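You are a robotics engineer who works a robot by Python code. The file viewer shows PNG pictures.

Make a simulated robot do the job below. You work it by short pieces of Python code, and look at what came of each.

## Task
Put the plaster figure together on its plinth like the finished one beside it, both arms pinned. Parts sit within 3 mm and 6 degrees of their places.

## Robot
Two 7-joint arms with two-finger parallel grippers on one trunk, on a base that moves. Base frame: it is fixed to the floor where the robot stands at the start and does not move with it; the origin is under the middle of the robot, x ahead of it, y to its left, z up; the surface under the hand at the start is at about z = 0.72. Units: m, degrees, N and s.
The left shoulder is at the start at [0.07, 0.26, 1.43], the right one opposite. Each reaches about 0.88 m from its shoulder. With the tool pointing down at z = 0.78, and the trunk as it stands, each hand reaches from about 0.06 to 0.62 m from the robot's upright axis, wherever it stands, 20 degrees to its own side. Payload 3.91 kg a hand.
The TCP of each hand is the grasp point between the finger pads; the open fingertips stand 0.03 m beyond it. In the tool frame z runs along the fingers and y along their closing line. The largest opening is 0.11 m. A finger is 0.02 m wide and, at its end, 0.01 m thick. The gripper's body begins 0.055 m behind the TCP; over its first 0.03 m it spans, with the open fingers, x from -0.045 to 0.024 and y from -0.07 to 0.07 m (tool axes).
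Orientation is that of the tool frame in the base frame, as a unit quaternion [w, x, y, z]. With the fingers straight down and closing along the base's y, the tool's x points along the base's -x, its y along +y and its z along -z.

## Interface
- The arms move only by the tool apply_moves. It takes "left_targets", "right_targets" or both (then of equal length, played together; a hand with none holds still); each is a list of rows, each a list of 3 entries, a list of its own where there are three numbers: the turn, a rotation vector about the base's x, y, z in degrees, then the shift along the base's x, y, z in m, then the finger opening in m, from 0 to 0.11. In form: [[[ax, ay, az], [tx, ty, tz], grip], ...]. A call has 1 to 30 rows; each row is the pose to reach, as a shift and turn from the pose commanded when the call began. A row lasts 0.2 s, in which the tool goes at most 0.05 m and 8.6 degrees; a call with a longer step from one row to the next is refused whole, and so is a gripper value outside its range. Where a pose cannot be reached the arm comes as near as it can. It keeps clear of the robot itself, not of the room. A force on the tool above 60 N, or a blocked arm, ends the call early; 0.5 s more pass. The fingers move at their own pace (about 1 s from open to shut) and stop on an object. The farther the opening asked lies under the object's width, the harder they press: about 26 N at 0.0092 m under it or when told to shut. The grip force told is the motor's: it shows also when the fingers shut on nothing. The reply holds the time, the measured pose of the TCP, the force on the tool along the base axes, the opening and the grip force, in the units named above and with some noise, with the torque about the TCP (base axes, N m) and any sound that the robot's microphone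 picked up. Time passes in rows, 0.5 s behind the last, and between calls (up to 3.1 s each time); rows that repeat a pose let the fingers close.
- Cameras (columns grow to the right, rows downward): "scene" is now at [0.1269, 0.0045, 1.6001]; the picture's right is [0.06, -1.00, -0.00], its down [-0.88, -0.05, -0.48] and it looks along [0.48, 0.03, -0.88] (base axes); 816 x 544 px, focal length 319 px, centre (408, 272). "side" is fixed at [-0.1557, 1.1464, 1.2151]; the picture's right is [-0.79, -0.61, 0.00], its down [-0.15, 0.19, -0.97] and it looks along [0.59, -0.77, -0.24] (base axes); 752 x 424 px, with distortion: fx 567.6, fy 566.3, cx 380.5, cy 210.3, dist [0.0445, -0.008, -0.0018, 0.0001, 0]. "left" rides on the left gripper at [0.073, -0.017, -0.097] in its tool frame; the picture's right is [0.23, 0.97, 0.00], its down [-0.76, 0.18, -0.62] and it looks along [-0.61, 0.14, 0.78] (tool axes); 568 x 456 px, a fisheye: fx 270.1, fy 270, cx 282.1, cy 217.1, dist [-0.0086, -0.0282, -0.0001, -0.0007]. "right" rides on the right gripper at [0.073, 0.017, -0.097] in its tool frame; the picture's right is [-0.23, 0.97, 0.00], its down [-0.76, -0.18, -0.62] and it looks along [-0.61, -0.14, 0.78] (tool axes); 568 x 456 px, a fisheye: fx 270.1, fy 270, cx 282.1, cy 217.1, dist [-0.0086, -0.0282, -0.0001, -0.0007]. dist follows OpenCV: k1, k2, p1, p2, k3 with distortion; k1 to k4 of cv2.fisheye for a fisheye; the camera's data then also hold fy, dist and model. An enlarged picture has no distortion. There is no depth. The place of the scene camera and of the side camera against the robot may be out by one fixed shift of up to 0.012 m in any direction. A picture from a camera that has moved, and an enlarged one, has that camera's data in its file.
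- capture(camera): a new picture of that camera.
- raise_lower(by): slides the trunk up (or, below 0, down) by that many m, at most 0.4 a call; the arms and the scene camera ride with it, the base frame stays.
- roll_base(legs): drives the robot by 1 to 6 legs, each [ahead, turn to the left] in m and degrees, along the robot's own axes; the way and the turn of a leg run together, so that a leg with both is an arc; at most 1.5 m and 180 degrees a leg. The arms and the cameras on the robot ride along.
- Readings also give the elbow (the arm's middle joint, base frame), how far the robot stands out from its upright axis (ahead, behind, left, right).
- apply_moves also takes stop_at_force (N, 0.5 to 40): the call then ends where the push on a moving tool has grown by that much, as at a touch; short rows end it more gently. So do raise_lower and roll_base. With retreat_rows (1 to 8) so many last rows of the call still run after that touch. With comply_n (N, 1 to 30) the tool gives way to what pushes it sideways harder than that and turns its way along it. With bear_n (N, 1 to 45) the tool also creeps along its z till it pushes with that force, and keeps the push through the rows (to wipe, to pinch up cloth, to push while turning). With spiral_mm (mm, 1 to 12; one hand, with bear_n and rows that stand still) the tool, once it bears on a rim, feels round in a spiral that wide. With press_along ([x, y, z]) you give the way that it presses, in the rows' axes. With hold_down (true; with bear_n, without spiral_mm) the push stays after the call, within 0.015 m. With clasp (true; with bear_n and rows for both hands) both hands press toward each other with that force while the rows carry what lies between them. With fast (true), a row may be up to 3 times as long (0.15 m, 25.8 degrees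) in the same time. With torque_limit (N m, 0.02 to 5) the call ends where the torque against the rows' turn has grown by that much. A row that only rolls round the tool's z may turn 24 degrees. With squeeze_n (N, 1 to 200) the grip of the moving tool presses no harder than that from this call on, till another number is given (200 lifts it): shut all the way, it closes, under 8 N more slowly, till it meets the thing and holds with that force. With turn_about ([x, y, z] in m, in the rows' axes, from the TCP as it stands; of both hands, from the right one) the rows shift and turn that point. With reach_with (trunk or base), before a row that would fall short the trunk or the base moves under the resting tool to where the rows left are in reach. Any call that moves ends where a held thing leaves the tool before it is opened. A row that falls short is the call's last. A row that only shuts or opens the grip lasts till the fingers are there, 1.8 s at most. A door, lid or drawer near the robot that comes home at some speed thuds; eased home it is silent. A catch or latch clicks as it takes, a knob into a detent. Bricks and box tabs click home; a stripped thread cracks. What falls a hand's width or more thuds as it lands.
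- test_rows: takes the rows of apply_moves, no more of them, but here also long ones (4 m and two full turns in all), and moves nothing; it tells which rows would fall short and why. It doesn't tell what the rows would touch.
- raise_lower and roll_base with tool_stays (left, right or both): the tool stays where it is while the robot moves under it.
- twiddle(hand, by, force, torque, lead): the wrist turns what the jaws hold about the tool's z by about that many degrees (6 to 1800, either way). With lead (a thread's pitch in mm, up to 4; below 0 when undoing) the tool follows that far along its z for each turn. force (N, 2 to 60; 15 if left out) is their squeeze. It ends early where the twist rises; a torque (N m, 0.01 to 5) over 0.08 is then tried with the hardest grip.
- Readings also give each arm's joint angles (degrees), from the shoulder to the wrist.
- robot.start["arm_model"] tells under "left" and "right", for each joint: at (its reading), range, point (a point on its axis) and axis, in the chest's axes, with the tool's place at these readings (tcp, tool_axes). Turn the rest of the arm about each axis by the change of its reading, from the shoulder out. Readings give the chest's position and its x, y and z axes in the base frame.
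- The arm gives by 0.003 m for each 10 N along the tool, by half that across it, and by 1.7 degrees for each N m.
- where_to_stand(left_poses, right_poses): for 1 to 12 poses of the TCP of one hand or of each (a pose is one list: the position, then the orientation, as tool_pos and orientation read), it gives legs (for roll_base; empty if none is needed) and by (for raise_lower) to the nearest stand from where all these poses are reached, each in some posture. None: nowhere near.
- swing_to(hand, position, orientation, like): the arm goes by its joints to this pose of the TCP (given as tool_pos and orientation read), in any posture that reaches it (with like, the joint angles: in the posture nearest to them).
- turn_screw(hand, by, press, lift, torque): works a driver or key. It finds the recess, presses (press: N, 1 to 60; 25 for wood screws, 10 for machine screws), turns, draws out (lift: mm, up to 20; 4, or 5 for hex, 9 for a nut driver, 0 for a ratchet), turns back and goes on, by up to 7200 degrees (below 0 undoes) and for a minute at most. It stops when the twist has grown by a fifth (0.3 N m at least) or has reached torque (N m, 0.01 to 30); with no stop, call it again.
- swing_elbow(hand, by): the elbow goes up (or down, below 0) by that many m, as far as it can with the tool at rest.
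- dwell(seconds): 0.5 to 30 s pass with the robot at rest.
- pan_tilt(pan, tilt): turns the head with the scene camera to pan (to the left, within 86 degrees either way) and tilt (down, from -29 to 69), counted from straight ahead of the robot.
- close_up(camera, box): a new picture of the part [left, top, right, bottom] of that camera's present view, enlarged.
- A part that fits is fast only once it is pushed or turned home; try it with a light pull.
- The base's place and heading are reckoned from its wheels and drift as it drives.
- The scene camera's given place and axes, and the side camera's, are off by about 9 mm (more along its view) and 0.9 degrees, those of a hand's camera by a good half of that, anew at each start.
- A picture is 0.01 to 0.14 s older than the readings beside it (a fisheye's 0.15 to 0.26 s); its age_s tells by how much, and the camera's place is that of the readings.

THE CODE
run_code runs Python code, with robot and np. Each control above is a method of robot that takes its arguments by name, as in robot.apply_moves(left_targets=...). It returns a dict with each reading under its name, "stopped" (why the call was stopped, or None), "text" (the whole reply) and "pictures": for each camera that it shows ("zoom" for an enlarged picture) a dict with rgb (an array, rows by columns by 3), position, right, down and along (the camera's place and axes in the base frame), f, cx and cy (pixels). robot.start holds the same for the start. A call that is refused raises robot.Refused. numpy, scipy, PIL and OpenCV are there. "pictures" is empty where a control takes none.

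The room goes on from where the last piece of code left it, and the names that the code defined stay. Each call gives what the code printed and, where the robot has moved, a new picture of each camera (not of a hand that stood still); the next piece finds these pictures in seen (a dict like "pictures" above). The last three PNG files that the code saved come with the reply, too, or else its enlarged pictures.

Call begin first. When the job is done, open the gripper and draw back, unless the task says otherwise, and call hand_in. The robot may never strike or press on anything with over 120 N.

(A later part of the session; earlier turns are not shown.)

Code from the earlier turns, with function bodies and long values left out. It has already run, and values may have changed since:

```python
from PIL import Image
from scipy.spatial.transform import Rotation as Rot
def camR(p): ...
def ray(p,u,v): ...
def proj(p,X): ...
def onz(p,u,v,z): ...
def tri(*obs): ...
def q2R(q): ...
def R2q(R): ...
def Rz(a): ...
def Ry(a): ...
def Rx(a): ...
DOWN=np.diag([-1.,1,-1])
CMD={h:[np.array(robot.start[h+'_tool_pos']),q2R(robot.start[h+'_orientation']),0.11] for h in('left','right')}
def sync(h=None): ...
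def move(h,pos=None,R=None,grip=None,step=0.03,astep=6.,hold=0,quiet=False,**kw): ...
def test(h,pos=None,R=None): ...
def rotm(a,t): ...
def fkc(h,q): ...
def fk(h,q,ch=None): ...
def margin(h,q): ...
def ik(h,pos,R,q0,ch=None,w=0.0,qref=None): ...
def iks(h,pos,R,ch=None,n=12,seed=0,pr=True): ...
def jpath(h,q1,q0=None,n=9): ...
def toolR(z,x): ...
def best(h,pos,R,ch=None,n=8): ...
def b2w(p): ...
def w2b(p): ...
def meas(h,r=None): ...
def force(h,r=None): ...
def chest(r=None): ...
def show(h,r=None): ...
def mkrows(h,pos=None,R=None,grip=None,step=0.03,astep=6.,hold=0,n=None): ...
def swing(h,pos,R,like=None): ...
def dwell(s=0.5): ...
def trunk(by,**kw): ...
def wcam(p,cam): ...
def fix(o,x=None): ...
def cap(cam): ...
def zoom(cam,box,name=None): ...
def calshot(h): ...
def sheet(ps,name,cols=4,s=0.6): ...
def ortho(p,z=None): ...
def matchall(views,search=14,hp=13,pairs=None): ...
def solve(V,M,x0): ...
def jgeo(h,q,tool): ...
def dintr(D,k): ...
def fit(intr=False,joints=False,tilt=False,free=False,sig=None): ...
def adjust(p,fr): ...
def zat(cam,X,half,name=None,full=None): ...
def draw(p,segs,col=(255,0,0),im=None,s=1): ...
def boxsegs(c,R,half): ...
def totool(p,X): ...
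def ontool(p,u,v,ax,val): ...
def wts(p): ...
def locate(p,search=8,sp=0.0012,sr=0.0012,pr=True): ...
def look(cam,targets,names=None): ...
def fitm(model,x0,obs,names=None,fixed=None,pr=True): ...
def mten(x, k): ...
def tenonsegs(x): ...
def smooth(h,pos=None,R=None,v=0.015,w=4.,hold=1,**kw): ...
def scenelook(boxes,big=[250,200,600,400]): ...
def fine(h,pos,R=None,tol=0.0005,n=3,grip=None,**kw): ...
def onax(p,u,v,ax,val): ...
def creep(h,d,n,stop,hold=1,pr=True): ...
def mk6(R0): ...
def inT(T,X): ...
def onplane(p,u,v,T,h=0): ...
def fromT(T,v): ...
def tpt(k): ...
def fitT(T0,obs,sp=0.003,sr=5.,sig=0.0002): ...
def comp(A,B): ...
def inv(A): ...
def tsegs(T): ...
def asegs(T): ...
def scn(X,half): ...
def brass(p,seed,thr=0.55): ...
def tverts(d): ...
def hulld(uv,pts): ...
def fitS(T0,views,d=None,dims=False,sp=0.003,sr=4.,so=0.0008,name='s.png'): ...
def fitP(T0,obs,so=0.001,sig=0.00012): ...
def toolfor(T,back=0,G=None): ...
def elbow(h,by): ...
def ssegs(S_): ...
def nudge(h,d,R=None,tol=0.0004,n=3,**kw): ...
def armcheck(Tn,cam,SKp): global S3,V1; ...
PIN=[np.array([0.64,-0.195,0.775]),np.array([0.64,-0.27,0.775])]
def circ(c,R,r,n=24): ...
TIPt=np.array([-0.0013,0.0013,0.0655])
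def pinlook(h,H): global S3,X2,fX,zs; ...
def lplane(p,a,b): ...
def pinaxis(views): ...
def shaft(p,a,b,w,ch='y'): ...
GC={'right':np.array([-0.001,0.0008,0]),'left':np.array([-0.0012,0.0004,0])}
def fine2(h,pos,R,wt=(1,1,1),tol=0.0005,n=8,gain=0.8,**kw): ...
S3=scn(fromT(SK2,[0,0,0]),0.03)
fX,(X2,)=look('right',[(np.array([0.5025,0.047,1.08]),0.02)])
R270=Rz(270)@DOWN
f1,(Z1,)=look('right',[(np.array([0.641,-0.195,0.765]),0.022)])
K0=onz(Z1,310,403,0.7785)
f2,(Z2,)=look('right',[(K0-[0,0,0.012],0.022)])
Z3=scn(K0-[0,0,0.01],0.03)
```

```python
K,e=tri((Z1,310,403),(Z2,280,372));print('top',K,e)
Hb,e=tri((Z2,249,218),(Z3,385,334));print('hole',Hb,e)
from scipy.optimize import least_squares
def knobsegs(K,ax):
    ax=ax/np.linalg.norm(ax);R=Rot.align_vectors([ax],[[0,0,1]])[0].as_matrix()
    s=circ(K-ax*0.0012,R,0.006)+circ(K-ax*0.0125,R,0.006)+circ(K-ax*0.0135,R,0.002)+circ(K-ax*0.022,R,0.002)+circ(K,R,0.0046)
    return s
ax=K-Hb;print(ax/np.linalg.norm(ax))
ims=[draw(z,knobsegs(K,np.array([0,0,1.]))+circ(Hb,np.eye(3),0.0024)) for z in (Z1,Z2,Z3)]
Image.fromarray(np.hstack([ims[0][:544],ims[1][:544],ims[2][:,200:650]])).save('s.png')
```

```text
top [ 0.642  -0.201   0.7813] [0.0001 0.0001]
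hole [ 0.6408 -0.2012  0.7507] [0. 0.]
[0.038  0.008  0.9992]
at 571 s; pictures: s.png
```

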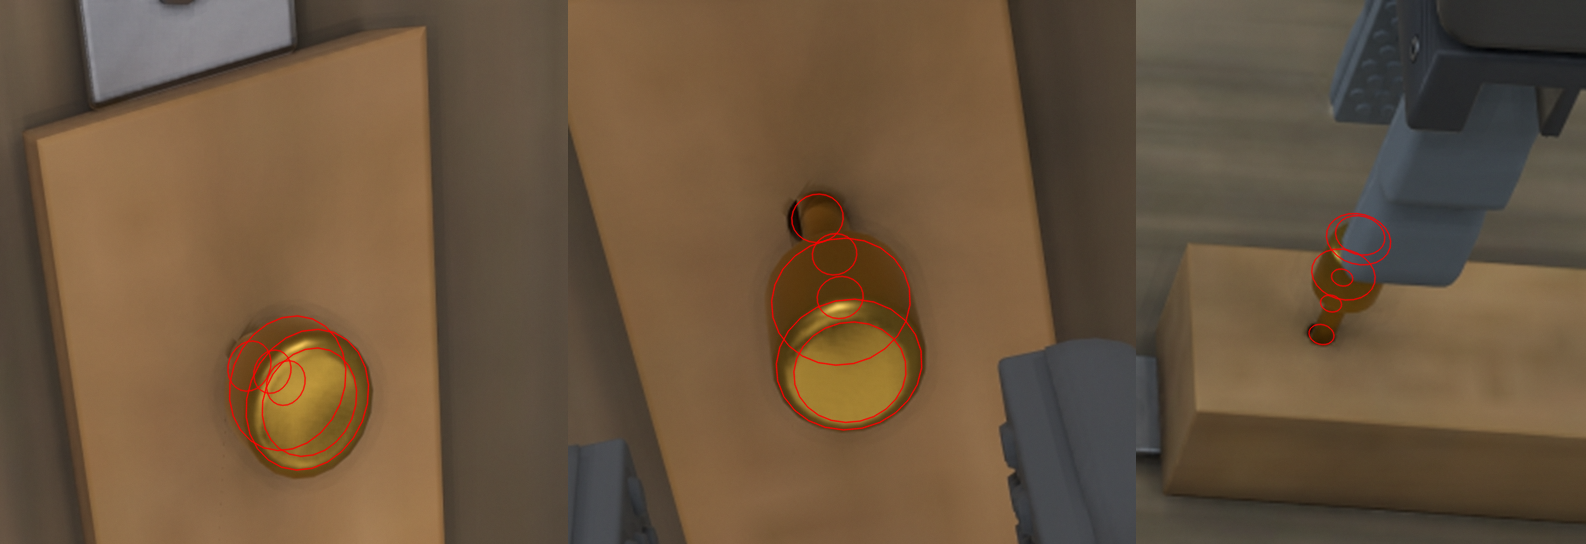

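```python
print(f2['fr'])
K=np.array([0.6416,-0.2014,0.779])
fine2('right',[0.6404,-0.2004,0.812],R270,wt=(1,1,0.3),n=3)
move('right',[CMD['right'][0][0],CMD['right'][0][1],0.794],step=0.004,hold=1,stop_at_force=3)
dwell(0.5)
f2,(Z4,)=look('right',[(K-[0,0,0.008],0.022)]);Image.fromarray(Z4['rgb']).save('z1.png');show('right');print(f2['fr'])
```

```text
[ 0.0006 -0.0008 -0.0008 -0.0002  0.0004  0.0011]
   err [  0.8   1.2 -17.7]
   err [-0.9 -0.1 -4.2]
   err [-1.6  1.   0.3]
right t 574.9 pos [ 0.6406 -0.1996  0.8125] x [-0.001  1.    -0.004] z [ 0.005 -0.004 -1.   ] F [0.3 0.8 0.1] T [-0.03 -0.02  0.03] open 0.0256 gf 0.0 J [  80.    9. -127.   48.  -54.   16. -131.] stop None
right t 576.4 pos [ 0.6401 -0.1985  0.7941] x [-0.001  1.    -0.005] z [ 0.004 -0.005 -1.   ] F [-0.   0.5 -0.5] T [ 0.02 -0.01 -0.04] open 0.0256 gf 0.0 J [  78.    8. -128.   44.  -52.   18. -132.] stop None
locate right 9 corr [-0.4 -1.3 -0.6 -0.3  0.8  0.7] med mm 0.2
right t 576.9 pos [ 0.64   -0.1983  0.794 ] x [-0.001  1.    -0.004] z [ 0.005 -0.004 -1.   ] F [-0.   0.4 -0.8] T [-0.02  0.01 -0.01] open 0.0256 gf 0.1 J [  78.    8. -128.   44.  -52.   18. -132.] stop None
[-0.0004 -0.0013 -0.0006 -0.0003  0.0008  0.0007]
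at 577 s; pictures: scene, right, side, z1.png
```

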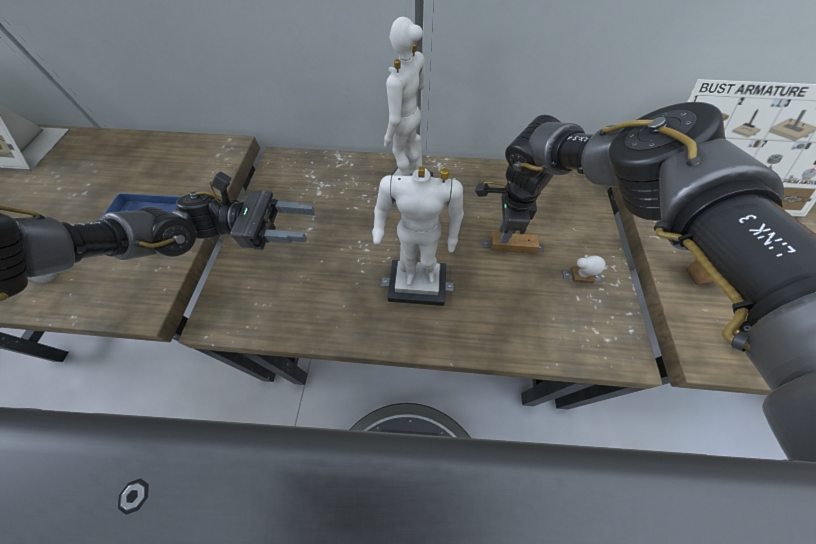

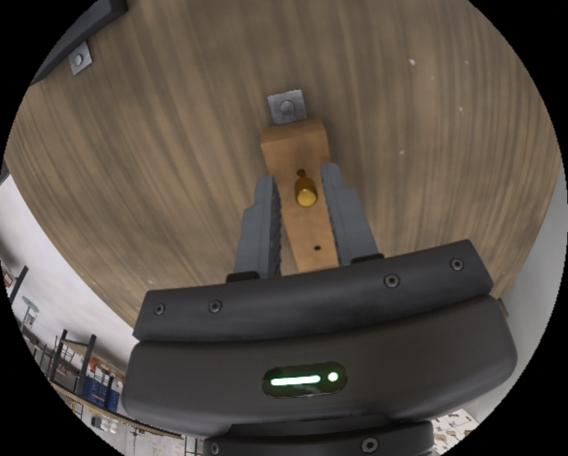

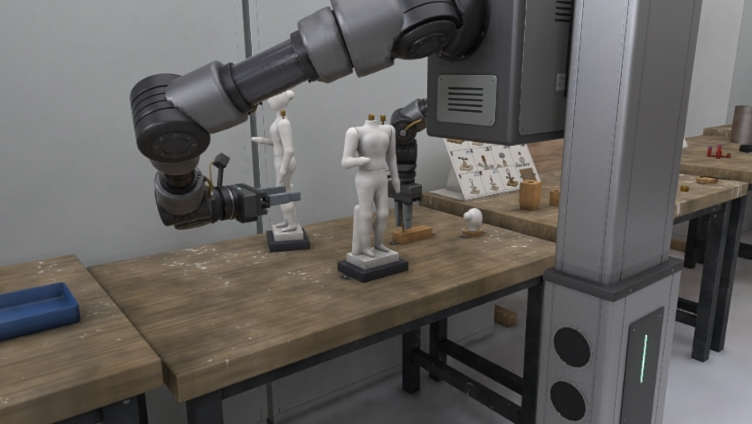

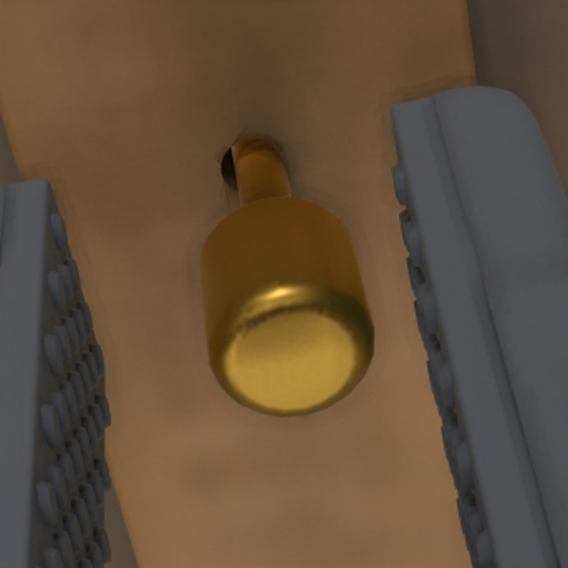

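```python
sync('right')
move('right',grip=0.016,hold=1,quiet=True)
move('right',grip=0.0,hold=4);dwell(0.5);show('right')
p,R=meas('right');sync('right')
r=move('right',p+[0,0,0.04],step=0.004,stop_at_force=6)
dwell(0.5);show('right')
p,R=meas('right')
f2,(Z4,)=look('right',[(fromT((p,R),[0,0,0.045]),0.032)]);Image.fromarray(Z4['rgb']).save('z1.png')
Z5=scn(fromT((p,R),[0,0,0.045]),0.035);Image.fromarray(Z5['rgb']).save('z2.png')
```

```text
right t 579.1 pos [ 0.64   -0.1993  0.7942] x [-0.002  1.    -0.006] z [ 0.008 -0.006 -1.   ] F [ 3.3 -0.   0.2] T [-0.01 -0.12  0.05] open 0.0112 gf 25.8 J [  78.    8. -128.   44.  -52.   17. -132.] stop None
right t 579.6 pos [ 0.64   -0.1993  0.7942] x [-0.002  1.    -0.006] z [ 0.008 -0.006 -1.   ] F [ 2.9 -0.7  0. ] T [ 0.02 -0.1   0.03] open 0.0112 gf 25.7 J [  78.    8. -128.   44.  -52.   17. -132.] stop None
right t 582.0 pos [ 0.6394 -0.2005  0.8345] x [-0.001  1.    -0.004] z [ 0.005 -0.004 -1.   ] F [-0.3 -1.2 -0.5] T [0.01 0.01 0.  ] open 0.0112 gf 26.0 J [  83.   11. -126.   52.  -55.   16. -130.] stop None
right t 582.5 pos [ 0.6393 -0.2003  0.8342] x [-0.001  1.    -0.004] z [ 0.005 -0.004 -1.   ] F [-0.2  0.1 -1.3] T [ 0.04  0.02 -0.03] open 0.0112 gf 26.0 J [  83.   11. -126.   52.  -55.   16. -130.] stop None
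locate right 9 corr [ 0.2 -0.2 -0.3 -0.1  0.4  0.5] med mm 0.14
locate scene 72 corr [-0.1  0.8  0.3 -0.4 -0.2 -0.2] med mm 0.11
at 583 s; pictures: scene, right, side, z1.png, z2.png
```

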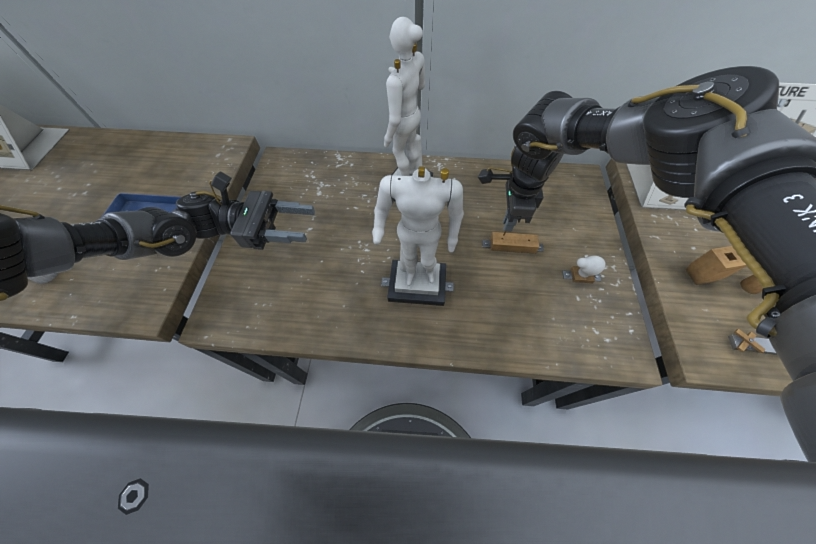

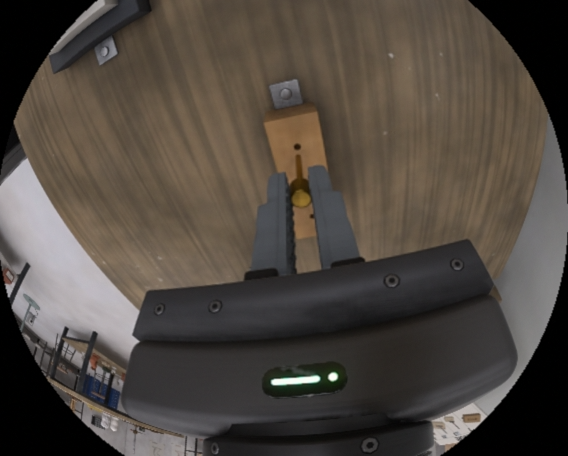

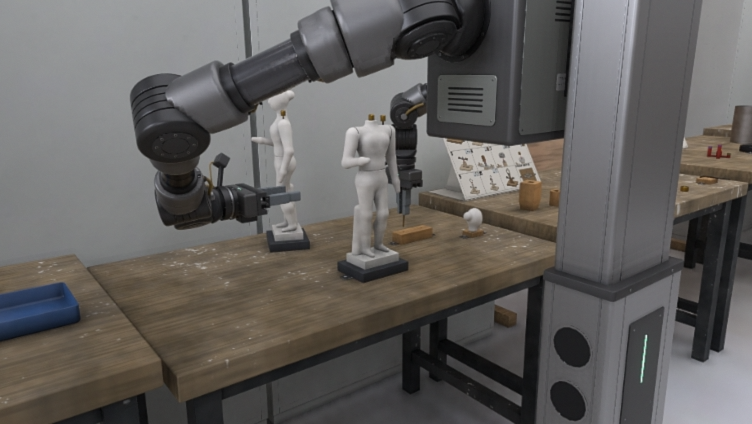

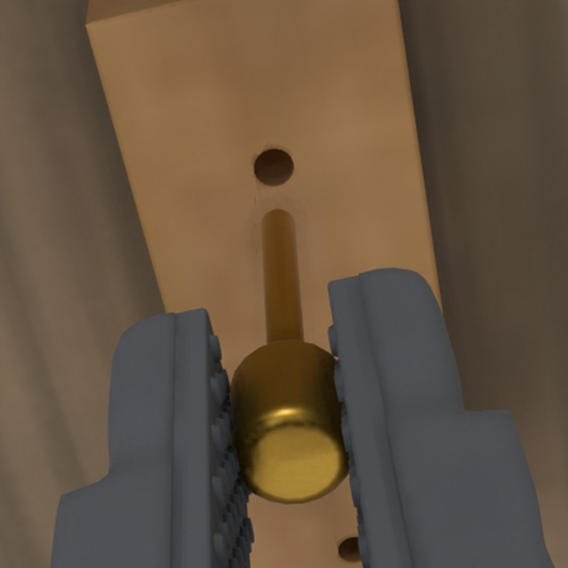

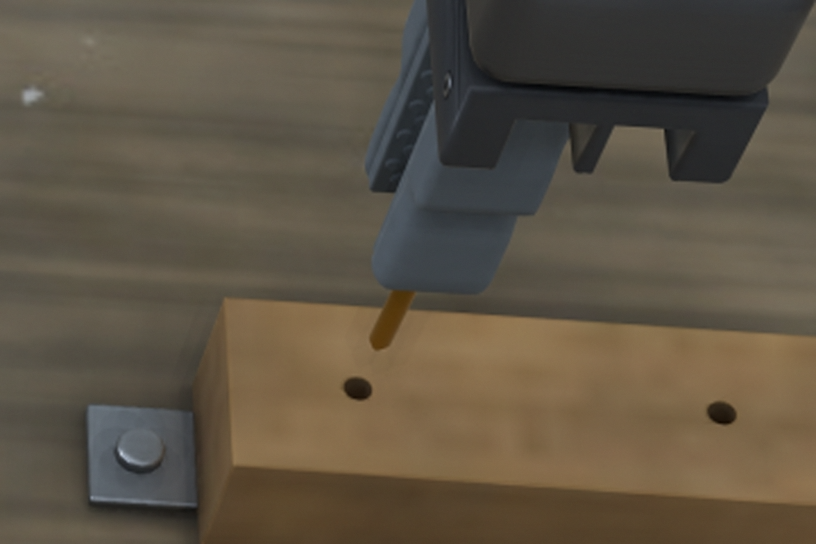

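```python
move('right',[0.60,-0.23,0.95],R270)
move('right',[0.56,-0.23,1.04],R270)
trunk(0.14);show('right');show('left')
move('right',[0.53,-0.12,1.195],R270)
Hh=np.array([0.5037,0.0481,1.078])
tp=Hh-R270@np.array([TIPt[0],TIPt[1],0])
move('right',[tp[0],tp[1],1.195],R270,step=0.02,hold=1)
move('right',[tp[0],tp[1],1.158],R270,step=0.008,hold=1)
move('left',[0.505,0.20,1.05],step=0.02)
fine2('right',[tp[0],tp[1],1.152],R270,n=3)
pinlook('right',Hh)
```

```text
right t 584.0 pos [ 0.5981 -0.2303  0.9498] x [-0.004  1.     0.003] z [ 0.002  0.003 -1.   ] F [-0.3  0.7 -0.2] T [ 0.01 -0.01 -0.01] open 0.0112 gf 25.7 J [  97.   24. -120.   81.  -64.   10. -121.] stop None
right t 585.3 pos [ 0.5574 -0.2318  1.0401] x [-0.001  1.     0.004] z [-0.002  0.004 -1.   ] F [-0.7 -0.2 -0.3] T [-0.01 -0.05  0.05] open 0.0112 gf 26.1 J [ 107.   30. -115.   96.  -72.   13. -113.] stop None
chest [-0.0001  0.0017  1.4226] None
right t 588.1 pos [ 0.5602 -0.2307  1.1801] x [-0.005  1.     0.001] z [-0.002  0.001 -1.   ] F [-0.  -0.3  0.3] T [ 0.01  0.01 -0.03] open 0.0112 gf 26.0 J [ 107.   30. -115.   96.  -72.   13. -113.] stop None
left t 588.1 pos [0.5008 0.2603 1.0877] x [-0.008  0.003  1.   ] z [-0.015 -1.     0.003] F [ 0.2  0.1 -0.1] T [ 0.03 -0.    0.  ] open 0.056 gf 0.1 J [  59.   50. -105.   75.   21.   67. -114.] stop None
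right t 589.6 pos [ 0.5292 -0.1195  1.1952] x [0.006 1.    0.004] z [-0.002  0.004 -1.   ] F [-0.3 -1.  -0.3] T [-0.02  0.01  0.  ] open 0.0112 gf 25.9 J [ 108.   17. -112.  100.  -70.   15.  -96.] stop None
right t 592.0 pos [0.5022 0.0492 1.1956] x [0.006 1.    0.004] z [-0.002  0.004 -1.   ] F [ 0.1  0.9 -0.4] T [0.01 0.03 0.03] open 0.0112 gf 25.5 J [ 107.   -6. -109.   85.  -71.   18.  -86.] stop None
right t 593.5 pos [0.5032 0.0508 1.1581] x [0.006 1.    0.003] z [-0.     0.003 -1.   ] F [ 0.3  0.3 -0.6] T [0.   0.02 0.03] open 0.0112 gf 26.7 J [ 103.   -7. -111.   84.  -69.   15.  -87.] stop None
left t 594.8 pos [0.5052 0.2004 1.0495] x [-0.007  0.005  1.   ] z [-0.019 -1.     0.005] F [-0.1  0.6 -0.6] T [-0.04  0.01 -0.06] open 0.056 gf 0.1 J [  56.   42. -105.   71.   21.   63. -117.] stop None
   err [-1.  -1.4 -6. ]
   err [-0.2  1.1 -0.1]
   err [ 1.8 -1.2 -1.2]
right t 598.4 pos [0.5019 0.0494 1.1519] x [0.008 1.    0.006] z [-0.001  0.006 -1.   ] F [ 0.1 -0.3 -1.4] T [-0.03 -0.01 -0.02] open 0.0112 gf 25.8 J [ 102.   -7. -111.   84.  -68.   14.  -87.] stop None
locate right 25 corr [ 0.6 -1.4  0.1 -0.5  0.  -2.2] med mm 0.1
locate scene 81 corr [ 0.2  0.6  0.1 -0.5 -0.  -0.1] med mm 0.09
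at 598 s; pictures: scene, right, left, side, z1.png, z2.png, z3.png
```

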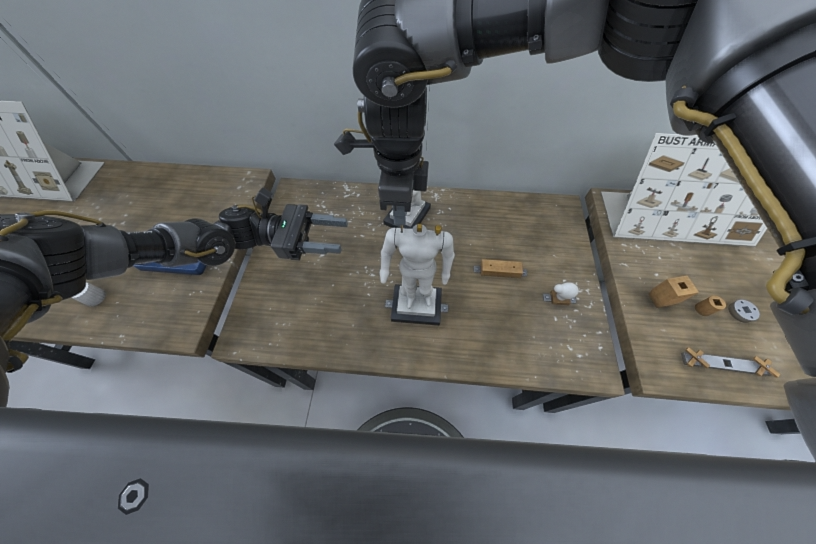

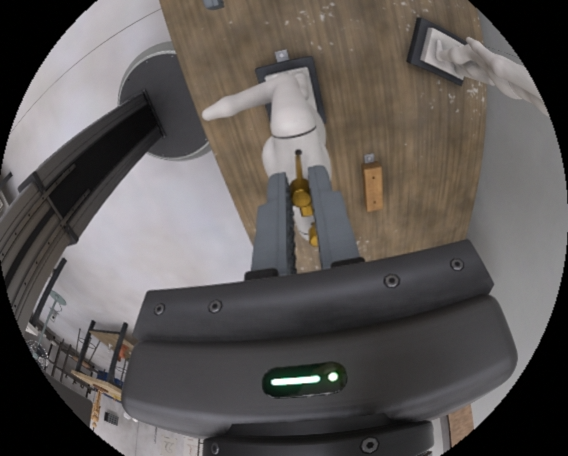

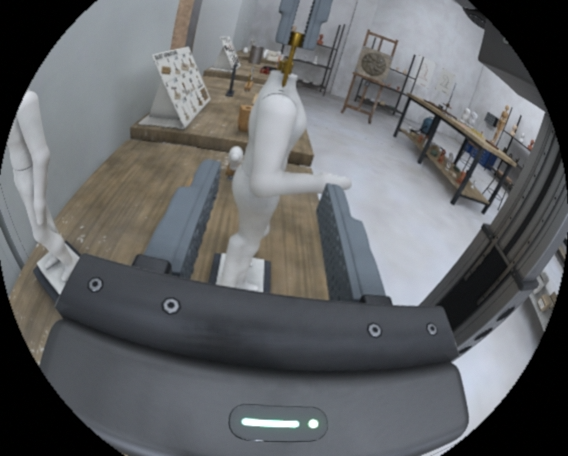

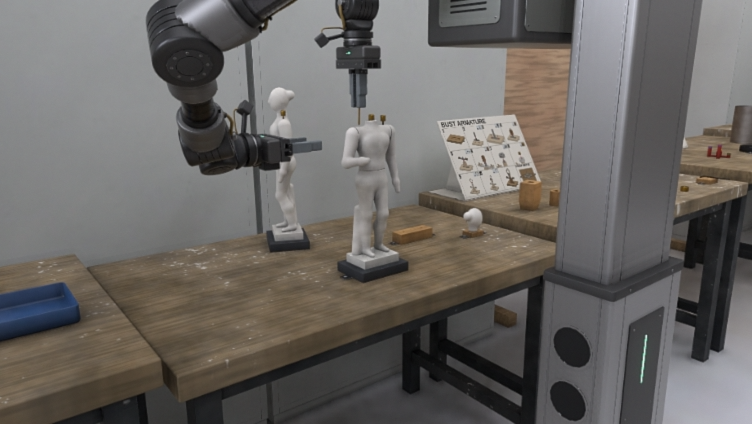

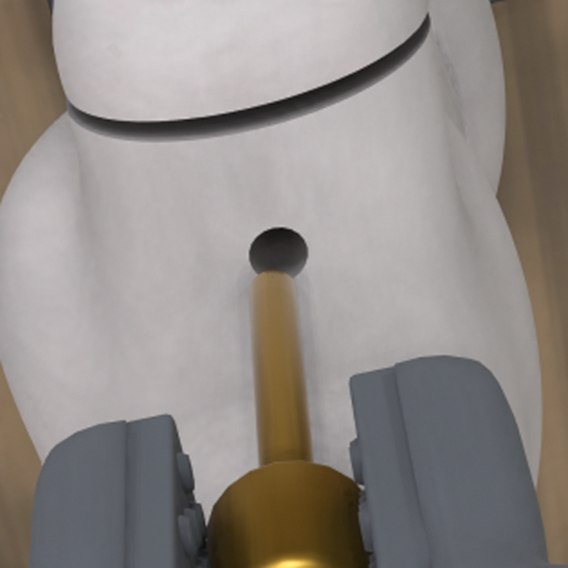

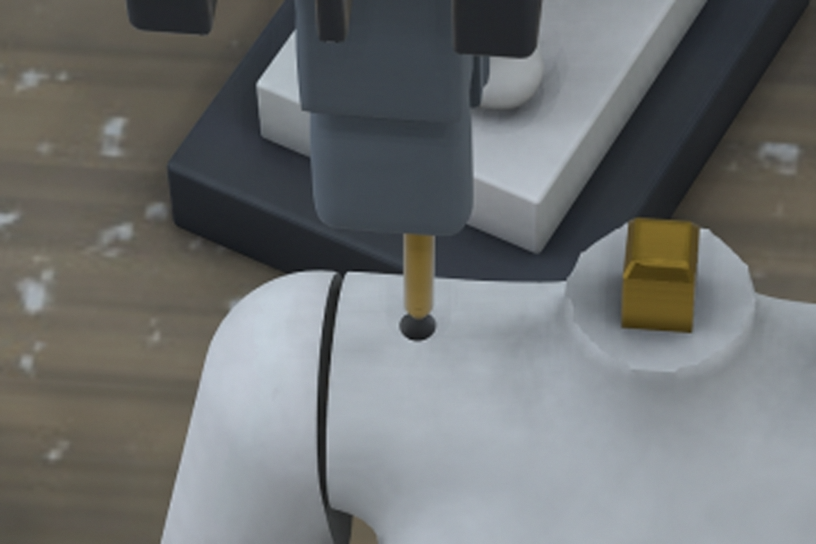

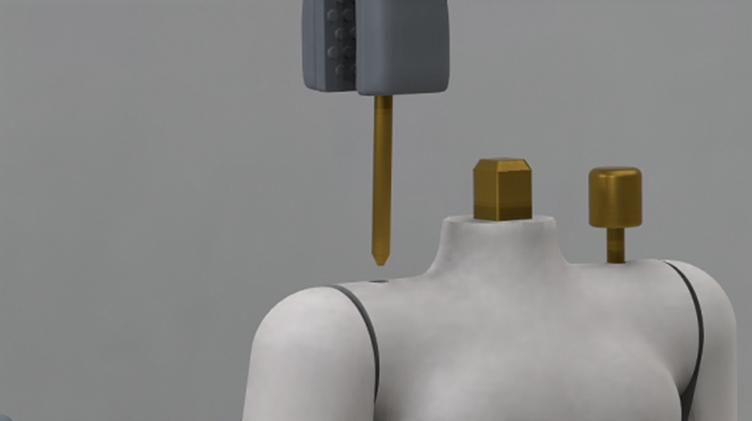

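```python
a1,b1=shaft(X2,(274,290),(285,450),42)
a2,b2=shaft(S3,(419,240),(419,300),26)
print(a1,b1,a2,b2)
H,ax,off=pinaxis([(X2,a1,b1,(278.5,253)),(S3,a2,b2,(417.5,326))])
fL,(XL,)=look('left',[(Hh+[0,0,0.018],0.028)]);Image.fromarray(XL['rgb']).save('z1.png')
```

```text
n 160 rms 0.08
  n 60 rms 0.1
(np.float64(272.0329678553232), 290) (np.float64(285.1148246333284), 450) (np.float64(418.47156525492005), 240) (np.float64(418.1429633361471), 300)
hole [0.5037 0.048  1.0781] [0.0002 0.0002] axis up [-0.0126 -0.0313  0.9994] pin minus hole mm [-0.8924 -0.1582]
locate: few 1
at 598 s; pictures: z1.png
```

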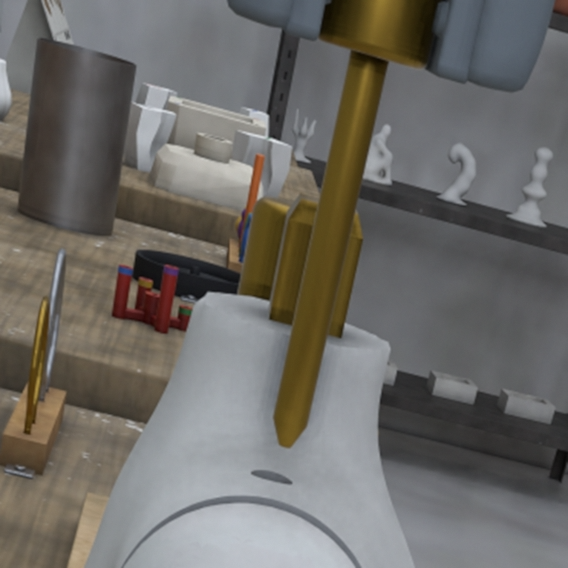

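```python
dwell(0.5);T=meas('right')
P0t=inT(T,H+np.r_[off,0]);axt=T[1].T@ax
Rp=Rot.align_vectors([[0,0,1.]],[ax])[0].as_matrix()@T[1]
tp=H-Rp@P0t;print(P0t,axt,tp)
fine2('right',tp-[0,0,0.002],Rp,wt=(1,1,0.4),n=5)
pinlook('right',Hh)
fL,(XL,)=look('left',[(Hh+[0,0,0.018],0.028)]);Image.fromarray(XL['rgb']).save('z3.png')
```

```text
[-0.002   0.0009  0.0739] [-0.0257 -0.0131 -0.9996] [0.5037 0.0519 1.1519]
   err [ 1.7  2.4 -2.1]
   err [ 1.4  0.3 -1.3]
   err [-0.5  0.9  1.1]
   err [-0.8 -0.4 -0.3]
   err [-0.5  0.1 -0.2]
right t 604.1 pos [0.5043 0.0518 1.1501] x [ 0.005  1.    -0.031] z [-0.016 -0.031 -0.999] F [-0.5 -0.2 -0.5] T [-0.01  0.02  0.  ] open 0.0112 gf 26.2 J [ 102.   -9. -112.   80.  -70.   17.  -88.] stop None
locate right 19 corr [ 2.5 -0.5 -0.6 -0.5 -1.  -0. ] med mm 0.11
locate scene 79 corr [ 0.1  0.5  0.1 -0.4  0.  -0.1] med mm 0.1
locate: few 1
at 604 s; pictures: scene, side, z1.png, z2.png, z3.png
```

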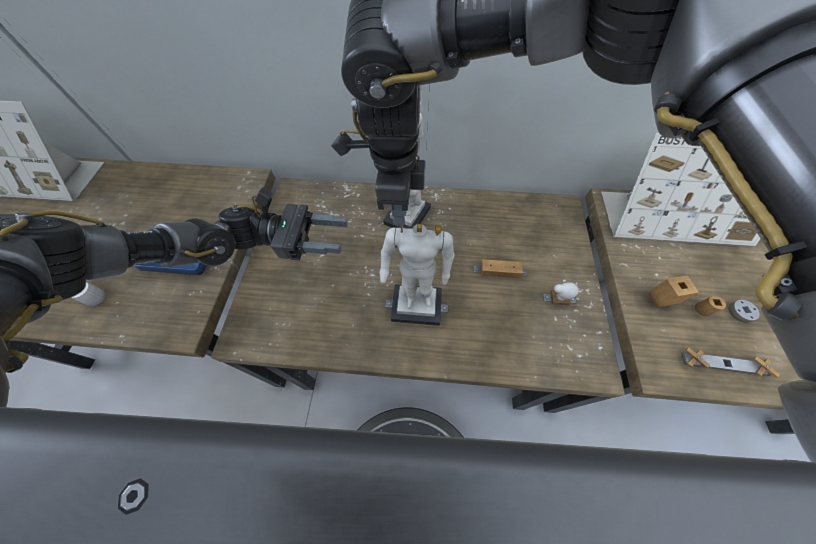

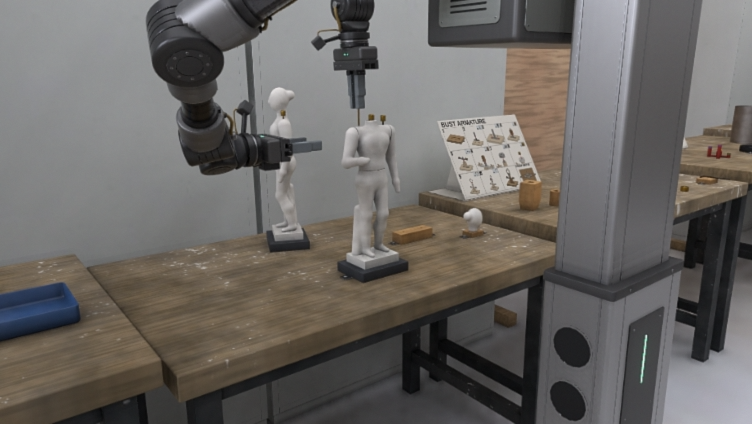

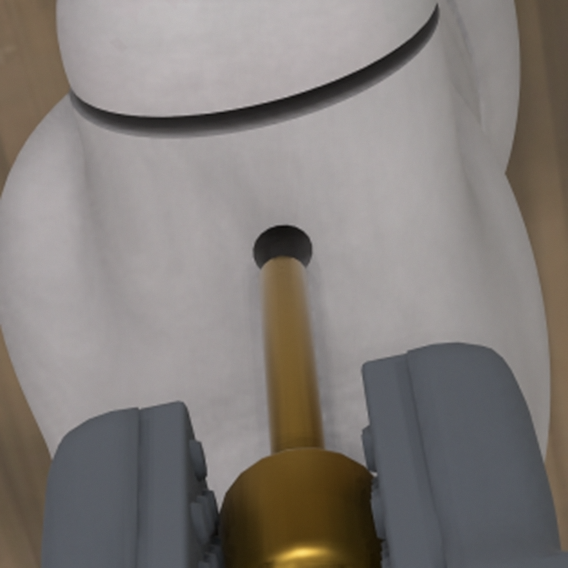

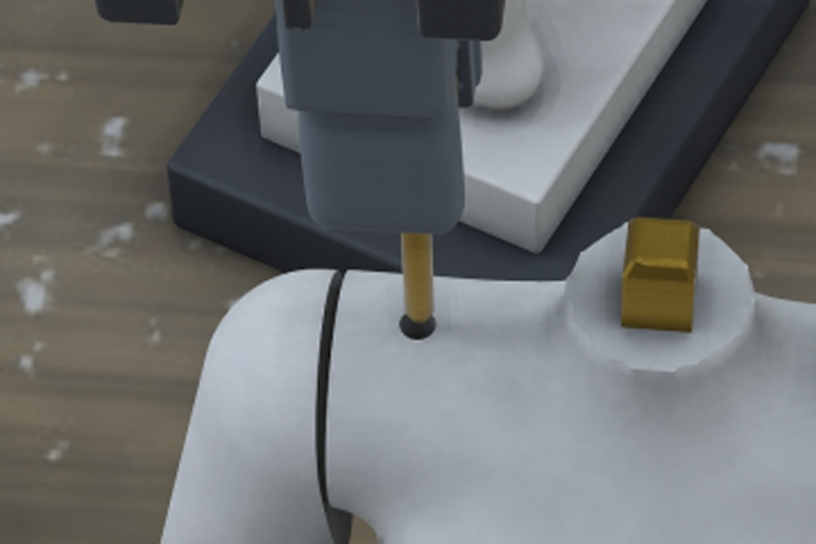

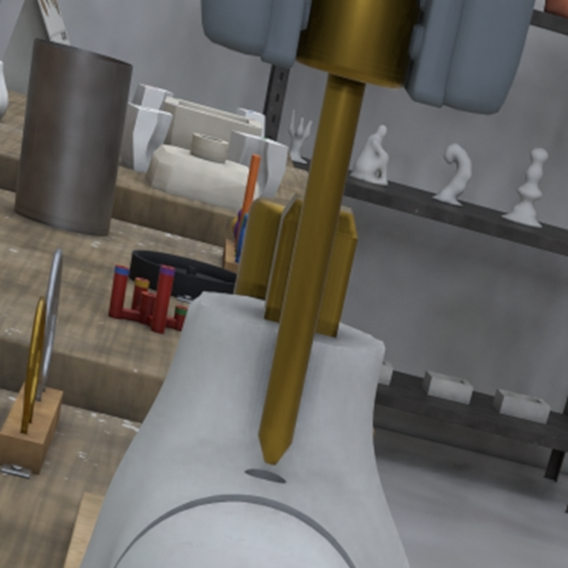

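```python
sync('right');p,R=meas('right')
r=move('right',p-[0,0,0.012],step=0.002,stop_at_force=2.5)
dwell(0.5);show('right')
if not r['stopped']:
    creep('right',[0,0,-0.0015],6,lambda F,p:F[2]>3 or np.hypot(F[0],F[1])>3.5)
pinlook('right',Hh)
```

```text
right t 605.7 pos [0.5045 0.0528 1.1396] x [ 0.006  0.999 -0.032] z [-0.012 -0.031 -0.999] F [1.4 0.5 0.5] T [ 0.03 -0.03 -0.02] open 0.0112 gf 26.6 J [ 101.   -9. -113.   80.  -69.   16.  -88.] stop None
right t 606.2 pos [0.5045 0.0527 1.1395] x [ 0.006  0.999 -0.033] z [-0.013 -0.033 -0.999] F [0.7 0.3 0. ] T [ 0.03 -0.08  0.01] open 0.0112 gf 25.9 J [ 101.   -9. -113.   80.  -69.   16.  -88.] stop None
0 [0.503  0.0514 1.1382] [ 0.4  0.1 -0.3] [ 0.01 -0.01 -0.02] cmd [0.5043 0.0518 1.1366]
1 [0.5039 0.0518 1.1356] [ 2.  -0.1  1. ] [ 0.03 -0.08 -0.03] cmd [0.5043 0.0518 1.1351]
2 [0.5038 0.053  1.1343] [-0.1 -0.3  0.4] [-0.01 -0.05 -0.01] cmd [0.5043 0.0518 1.1336]
3 [0.5043 0.0516 1.1318] [-0.5  0.9 -0.3] [-0.01 -0.01  0.02] cmd [0.5043 0.0518 1.1321]
4 [0.5038 0.0519 1.1306] [ 1.5 -0.9  0.5] [ 0.01 -0.1   0.03] cmd [0.5043 0.0518 1.1306]
5 [0.5038 0.0528 1.1284] [-0.3  0.1 -0.4] [-0.04 -0.01 -0.04] cmd [0.5043 0.0518 1.1291]
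locate right 18 corr [ 1.8 -1.   0.2 -0.4 -0.7 -1.5] med mm 0.12
locate scene 76 corr [ 0.2  0.5  0.1 -0.5  0.1 -0.1] med mm 0.08
at 609 s; pictures: scene, right, side, z1.png, z2.png, z3.png
```

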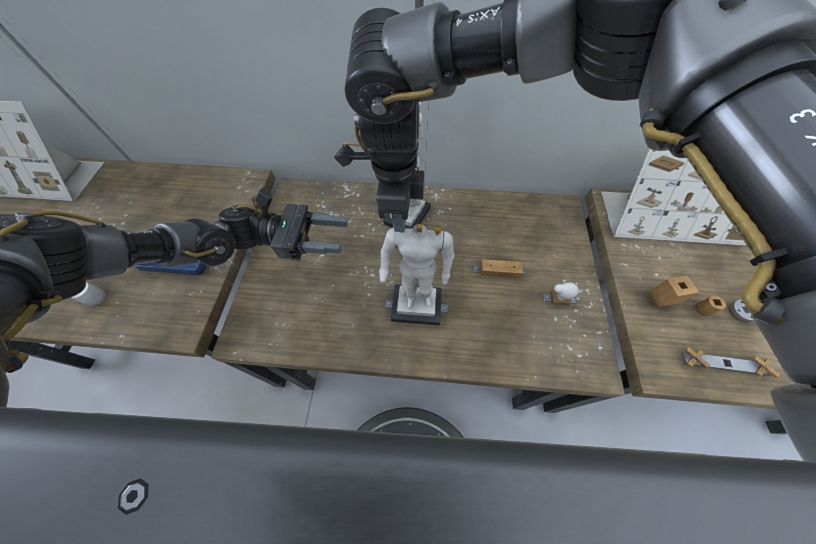

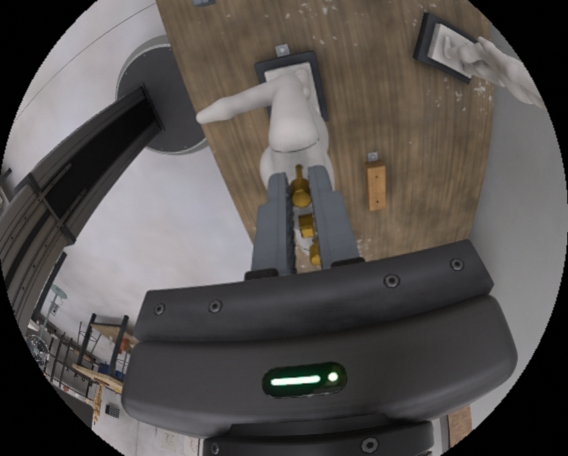

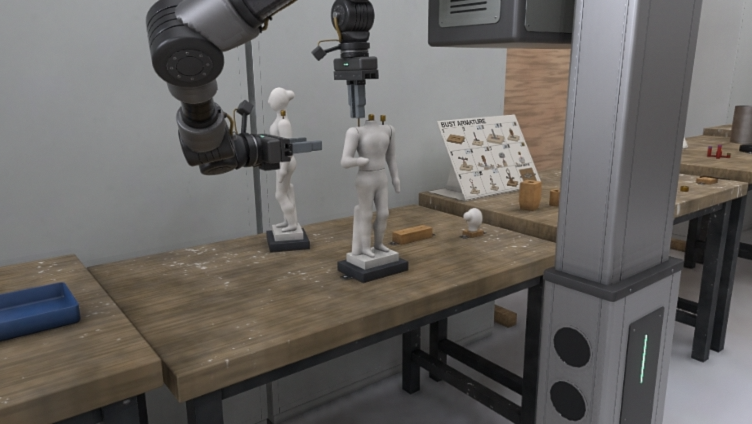

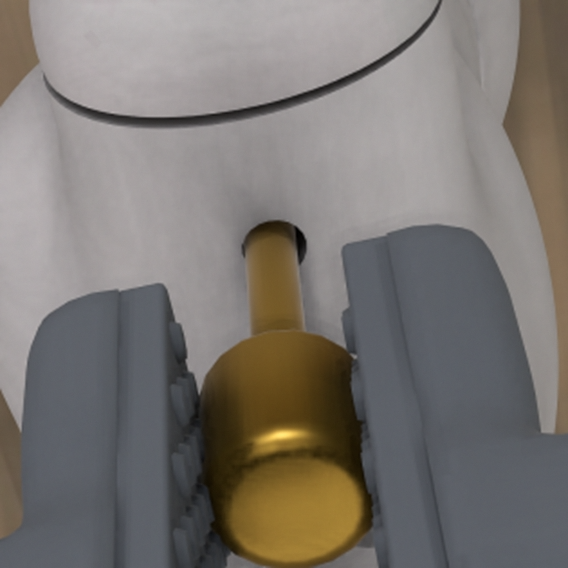

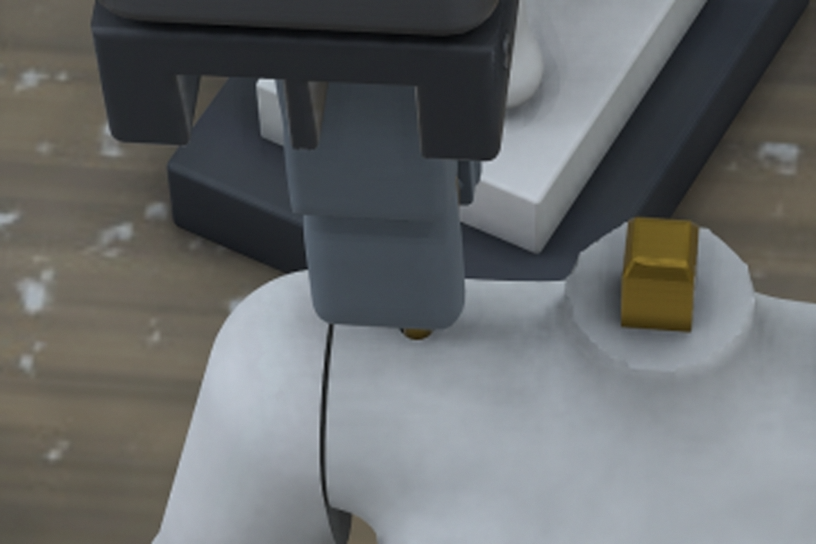

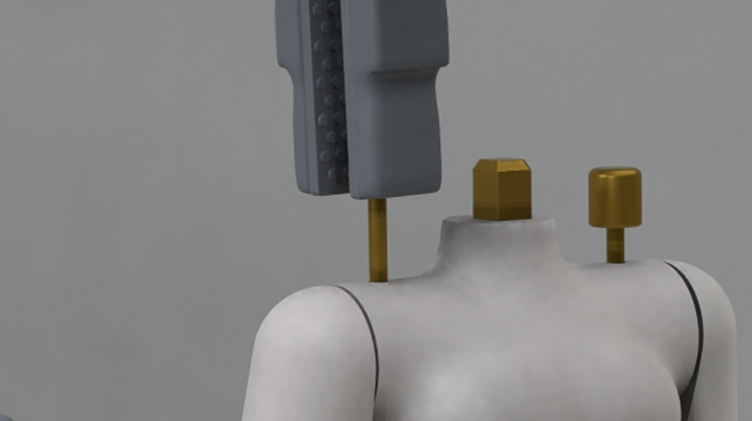

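```python
creep('right',[0,0,-0.0015],12,lambda F,p:F[2]>3 or np.hypot(F[0],F[1])>4 or p[2]<1.1125)
dwell(0.5);show('right')
pinlook('right',Hh)
```

```text
0 [0.5045 0.0528 1.1276] [-0.4  0.2  0.3] [ 0.01 -0.02  0.  ] cmd [0.5043 0.0518 1.1276]
1 [0.5036 0.0519 1.1263] [-0.3  0.  -0.1] [-0.05  0.02 -0.01] cmd [0.5043 0.0518 1.1261]
2 [0.5038 0.0516 1.1249] [ 1.1  0.8 -0.5] [-0.01 -0.03  0.  ] cmd [0.5043 0.0518 1.1246]
3 [0.5034 0.053  1.1233] [-0.1 -0.  -0.4] [-0.01 -0.01 -0.01] cmd [0.5043 0.0518 1.1231]
4 [0.5033 0.0508 1.1229] [0.1 0.9 0.5] [ 0.   -0.04  0.01] cmd [0.5043 0.0518 1.1216]
5 [0.5027 0.0521 1.1198] [0.1 0.3 0.1] [ 0.02 -0.    0.  ] cmd [0.5043 0.0518 1.1201]
6 [0.5032 0.0521 1.1191] [ 0.1 -0.1  0.6] [-0.03 -0.01  0.  ] cmd [0.5043 0.0518 1.1186]
7 [0.5044 0.0511 1.1168] [-0.6  0.7  0.1] [-0.    0.04  0.04] cmd [0.5043 0.0518 1.1171]
8 [0.504  0.0511 1.1166] [0.5 0.4 2.7] [-0.03 -0.06  0.01] cmd [0.5043 0.0518 1.1156]
9 [0.504  0.0512 1.1166] [1.1 0.1 4.5] [-0.04 -0.02 -0.02] cmd [0.5043 0.0518 1.1141]
right t 615.0 pos [0.504  0.0513 1.1166] x [ 0.006  0.999 -0.033] z [-0.013 -0.033 -0.999] F [ 0.2 -0.1  4.9] T [-0.01  0.01 -0.03] open 0.0112 gf 25.8 J [  99.  -10. -114.   79.  -68.   14.  -89.] stop None
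locate right 18 corr [-0.1 -1.2 -0.1 -0.4  0.9  0.2] med mm 0.14
locate scene 76 corr [ 0.3  0.5  0.1 -0.4  0.1 -0.1] med mm 0.1
at 615 s; pictures: scene, right, side, z1.png, z2.png, z3.png
```

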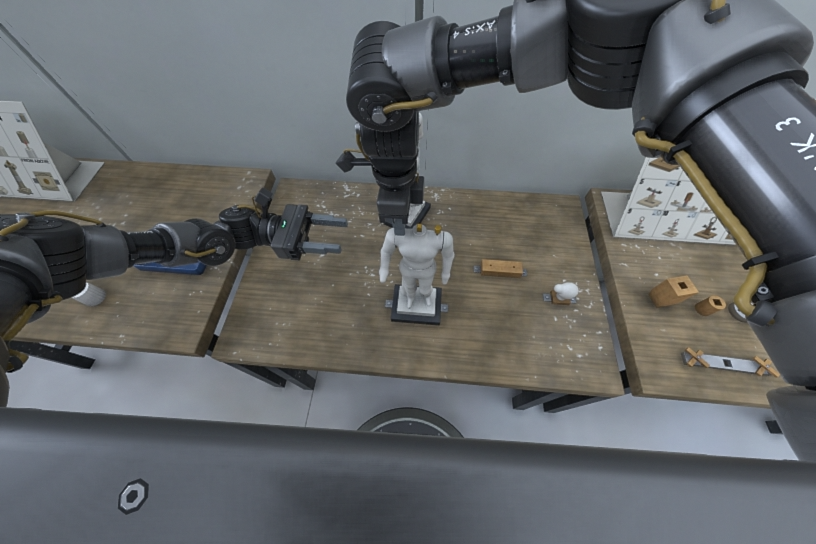

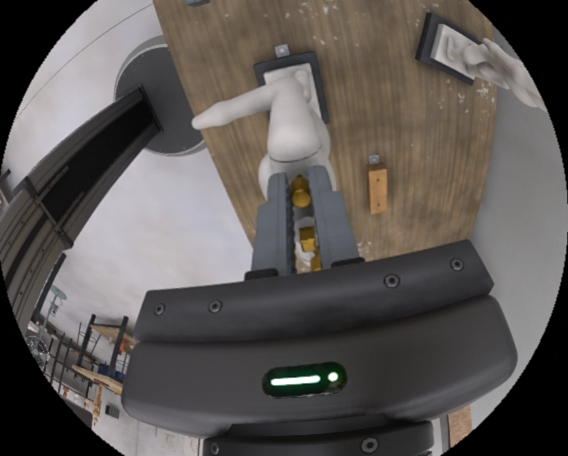

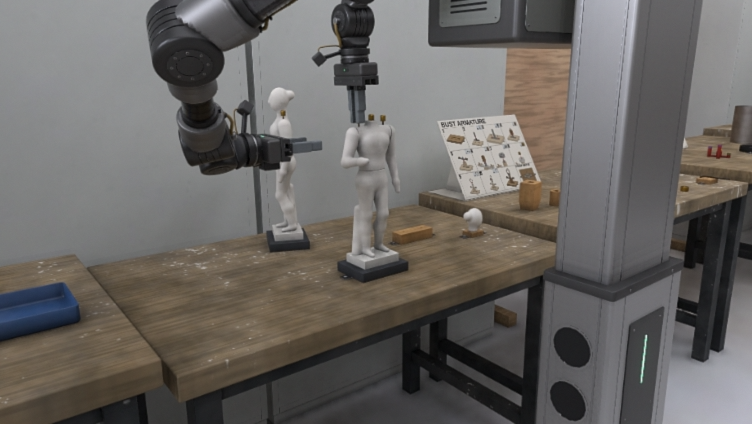

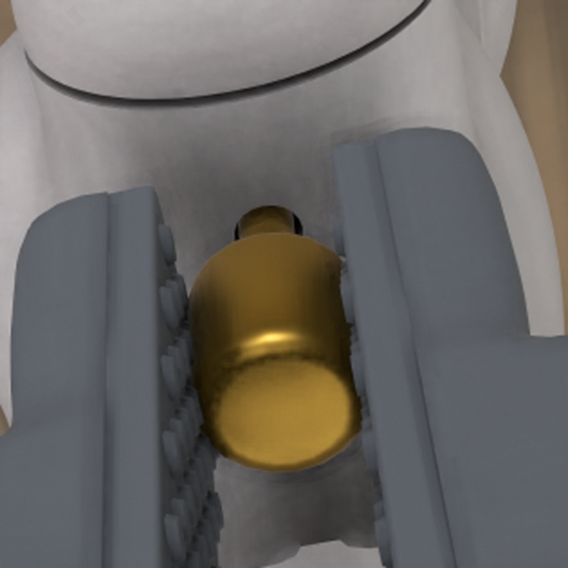

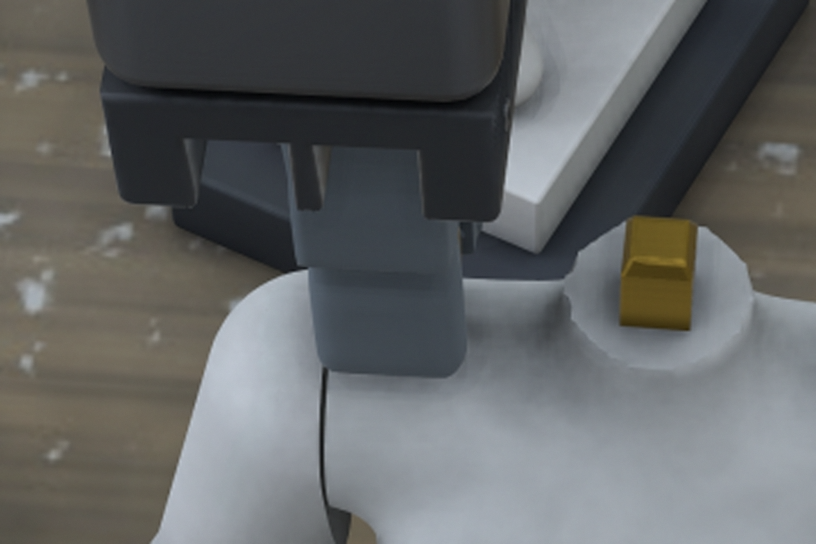

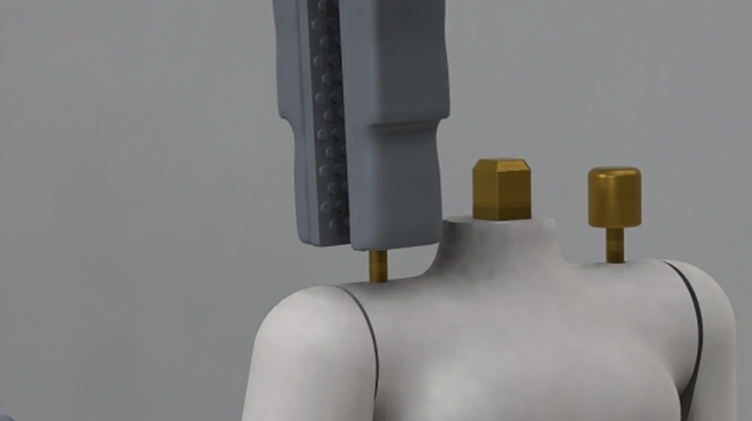

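```python
move('right',CMD['right'][0]+[0,0,0.0015],hold=1)
move('right',grip=0.03,hold=3);dwell(0.6);sync('right');p,R=meas('right')
move('right',[p[0],p[1],1.14],step=0.004,stop_at_force=3)
move('right',[p[0],p[1],1.19],R270,step=0.015,hold=1)
S1=scn(np.array([0.50,0.013,1.06]),0.07);Image.fromarray(S1['rgb']).save('z1.png')
zs=zat('side',np.array([0.50,0.013,1.06]),0.08);Image.fromarray(zs['rgb']).save('z2.png')
zs=zat('side',np.array([0.83,0.07,1.08]),0.09);Image.fromarray(zs['rgb']).save('z3.png')
```

```text
right t 615.5 pos [0.5041 0.0513 1.1166] x [ 0.006  0.999 -0.033] z [-0.013 -0.033 -0.999] F [-0.3 -1.   3.5] T [-0.03 -0.02 -0.01] open 0.0112 gf 25.8 J [  99.  -10. -114.   79.  -68.   14.  -89.] stop None
right t 616.9 pos [0.5034 0.052  1.1154] x [ 0.006  0.999 -0.033] z [-0.013 -0.033 -0.999] F [ 0.5  0.9 -0.1] T [-0.02  0.    0.  ] open 0.0305 gf 0.0 J [  99.  -10. -114.   79.  -68.   14.  -89.] stop None
right t 619.4 pos [0.5018 0.0508 1.1413] x [ 0.006  0.999 -0.033] z [-0.013 -0.033 -0.999] F [ 1.  -0.3  0.8] T [-0.    0.01  0.01] open 0.0305 gf 0.1 J [ 101.   -9. -113.   80.  -70.   16.  -88.] stop None
right t 620.6 pos [0.503  0.0511 1.1905] x [-0.005  1.     0.004] z [ 0.001  0.004 -1.   ] F [-0.1  0.3 -0.6] T [-0.02  0.    0.  ] open 0.0305 gf 0.2 J [ 106.   -6. -109.   84.  -71.   18.  -87.] stop None
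locate scene 78 corr [ 0.1  0.5 -0.  -0.4 -0.1 -0.1] med mm 0.11
at 621 s; pictures: scene, right, side, z1.png, z2.png, z3.png
```

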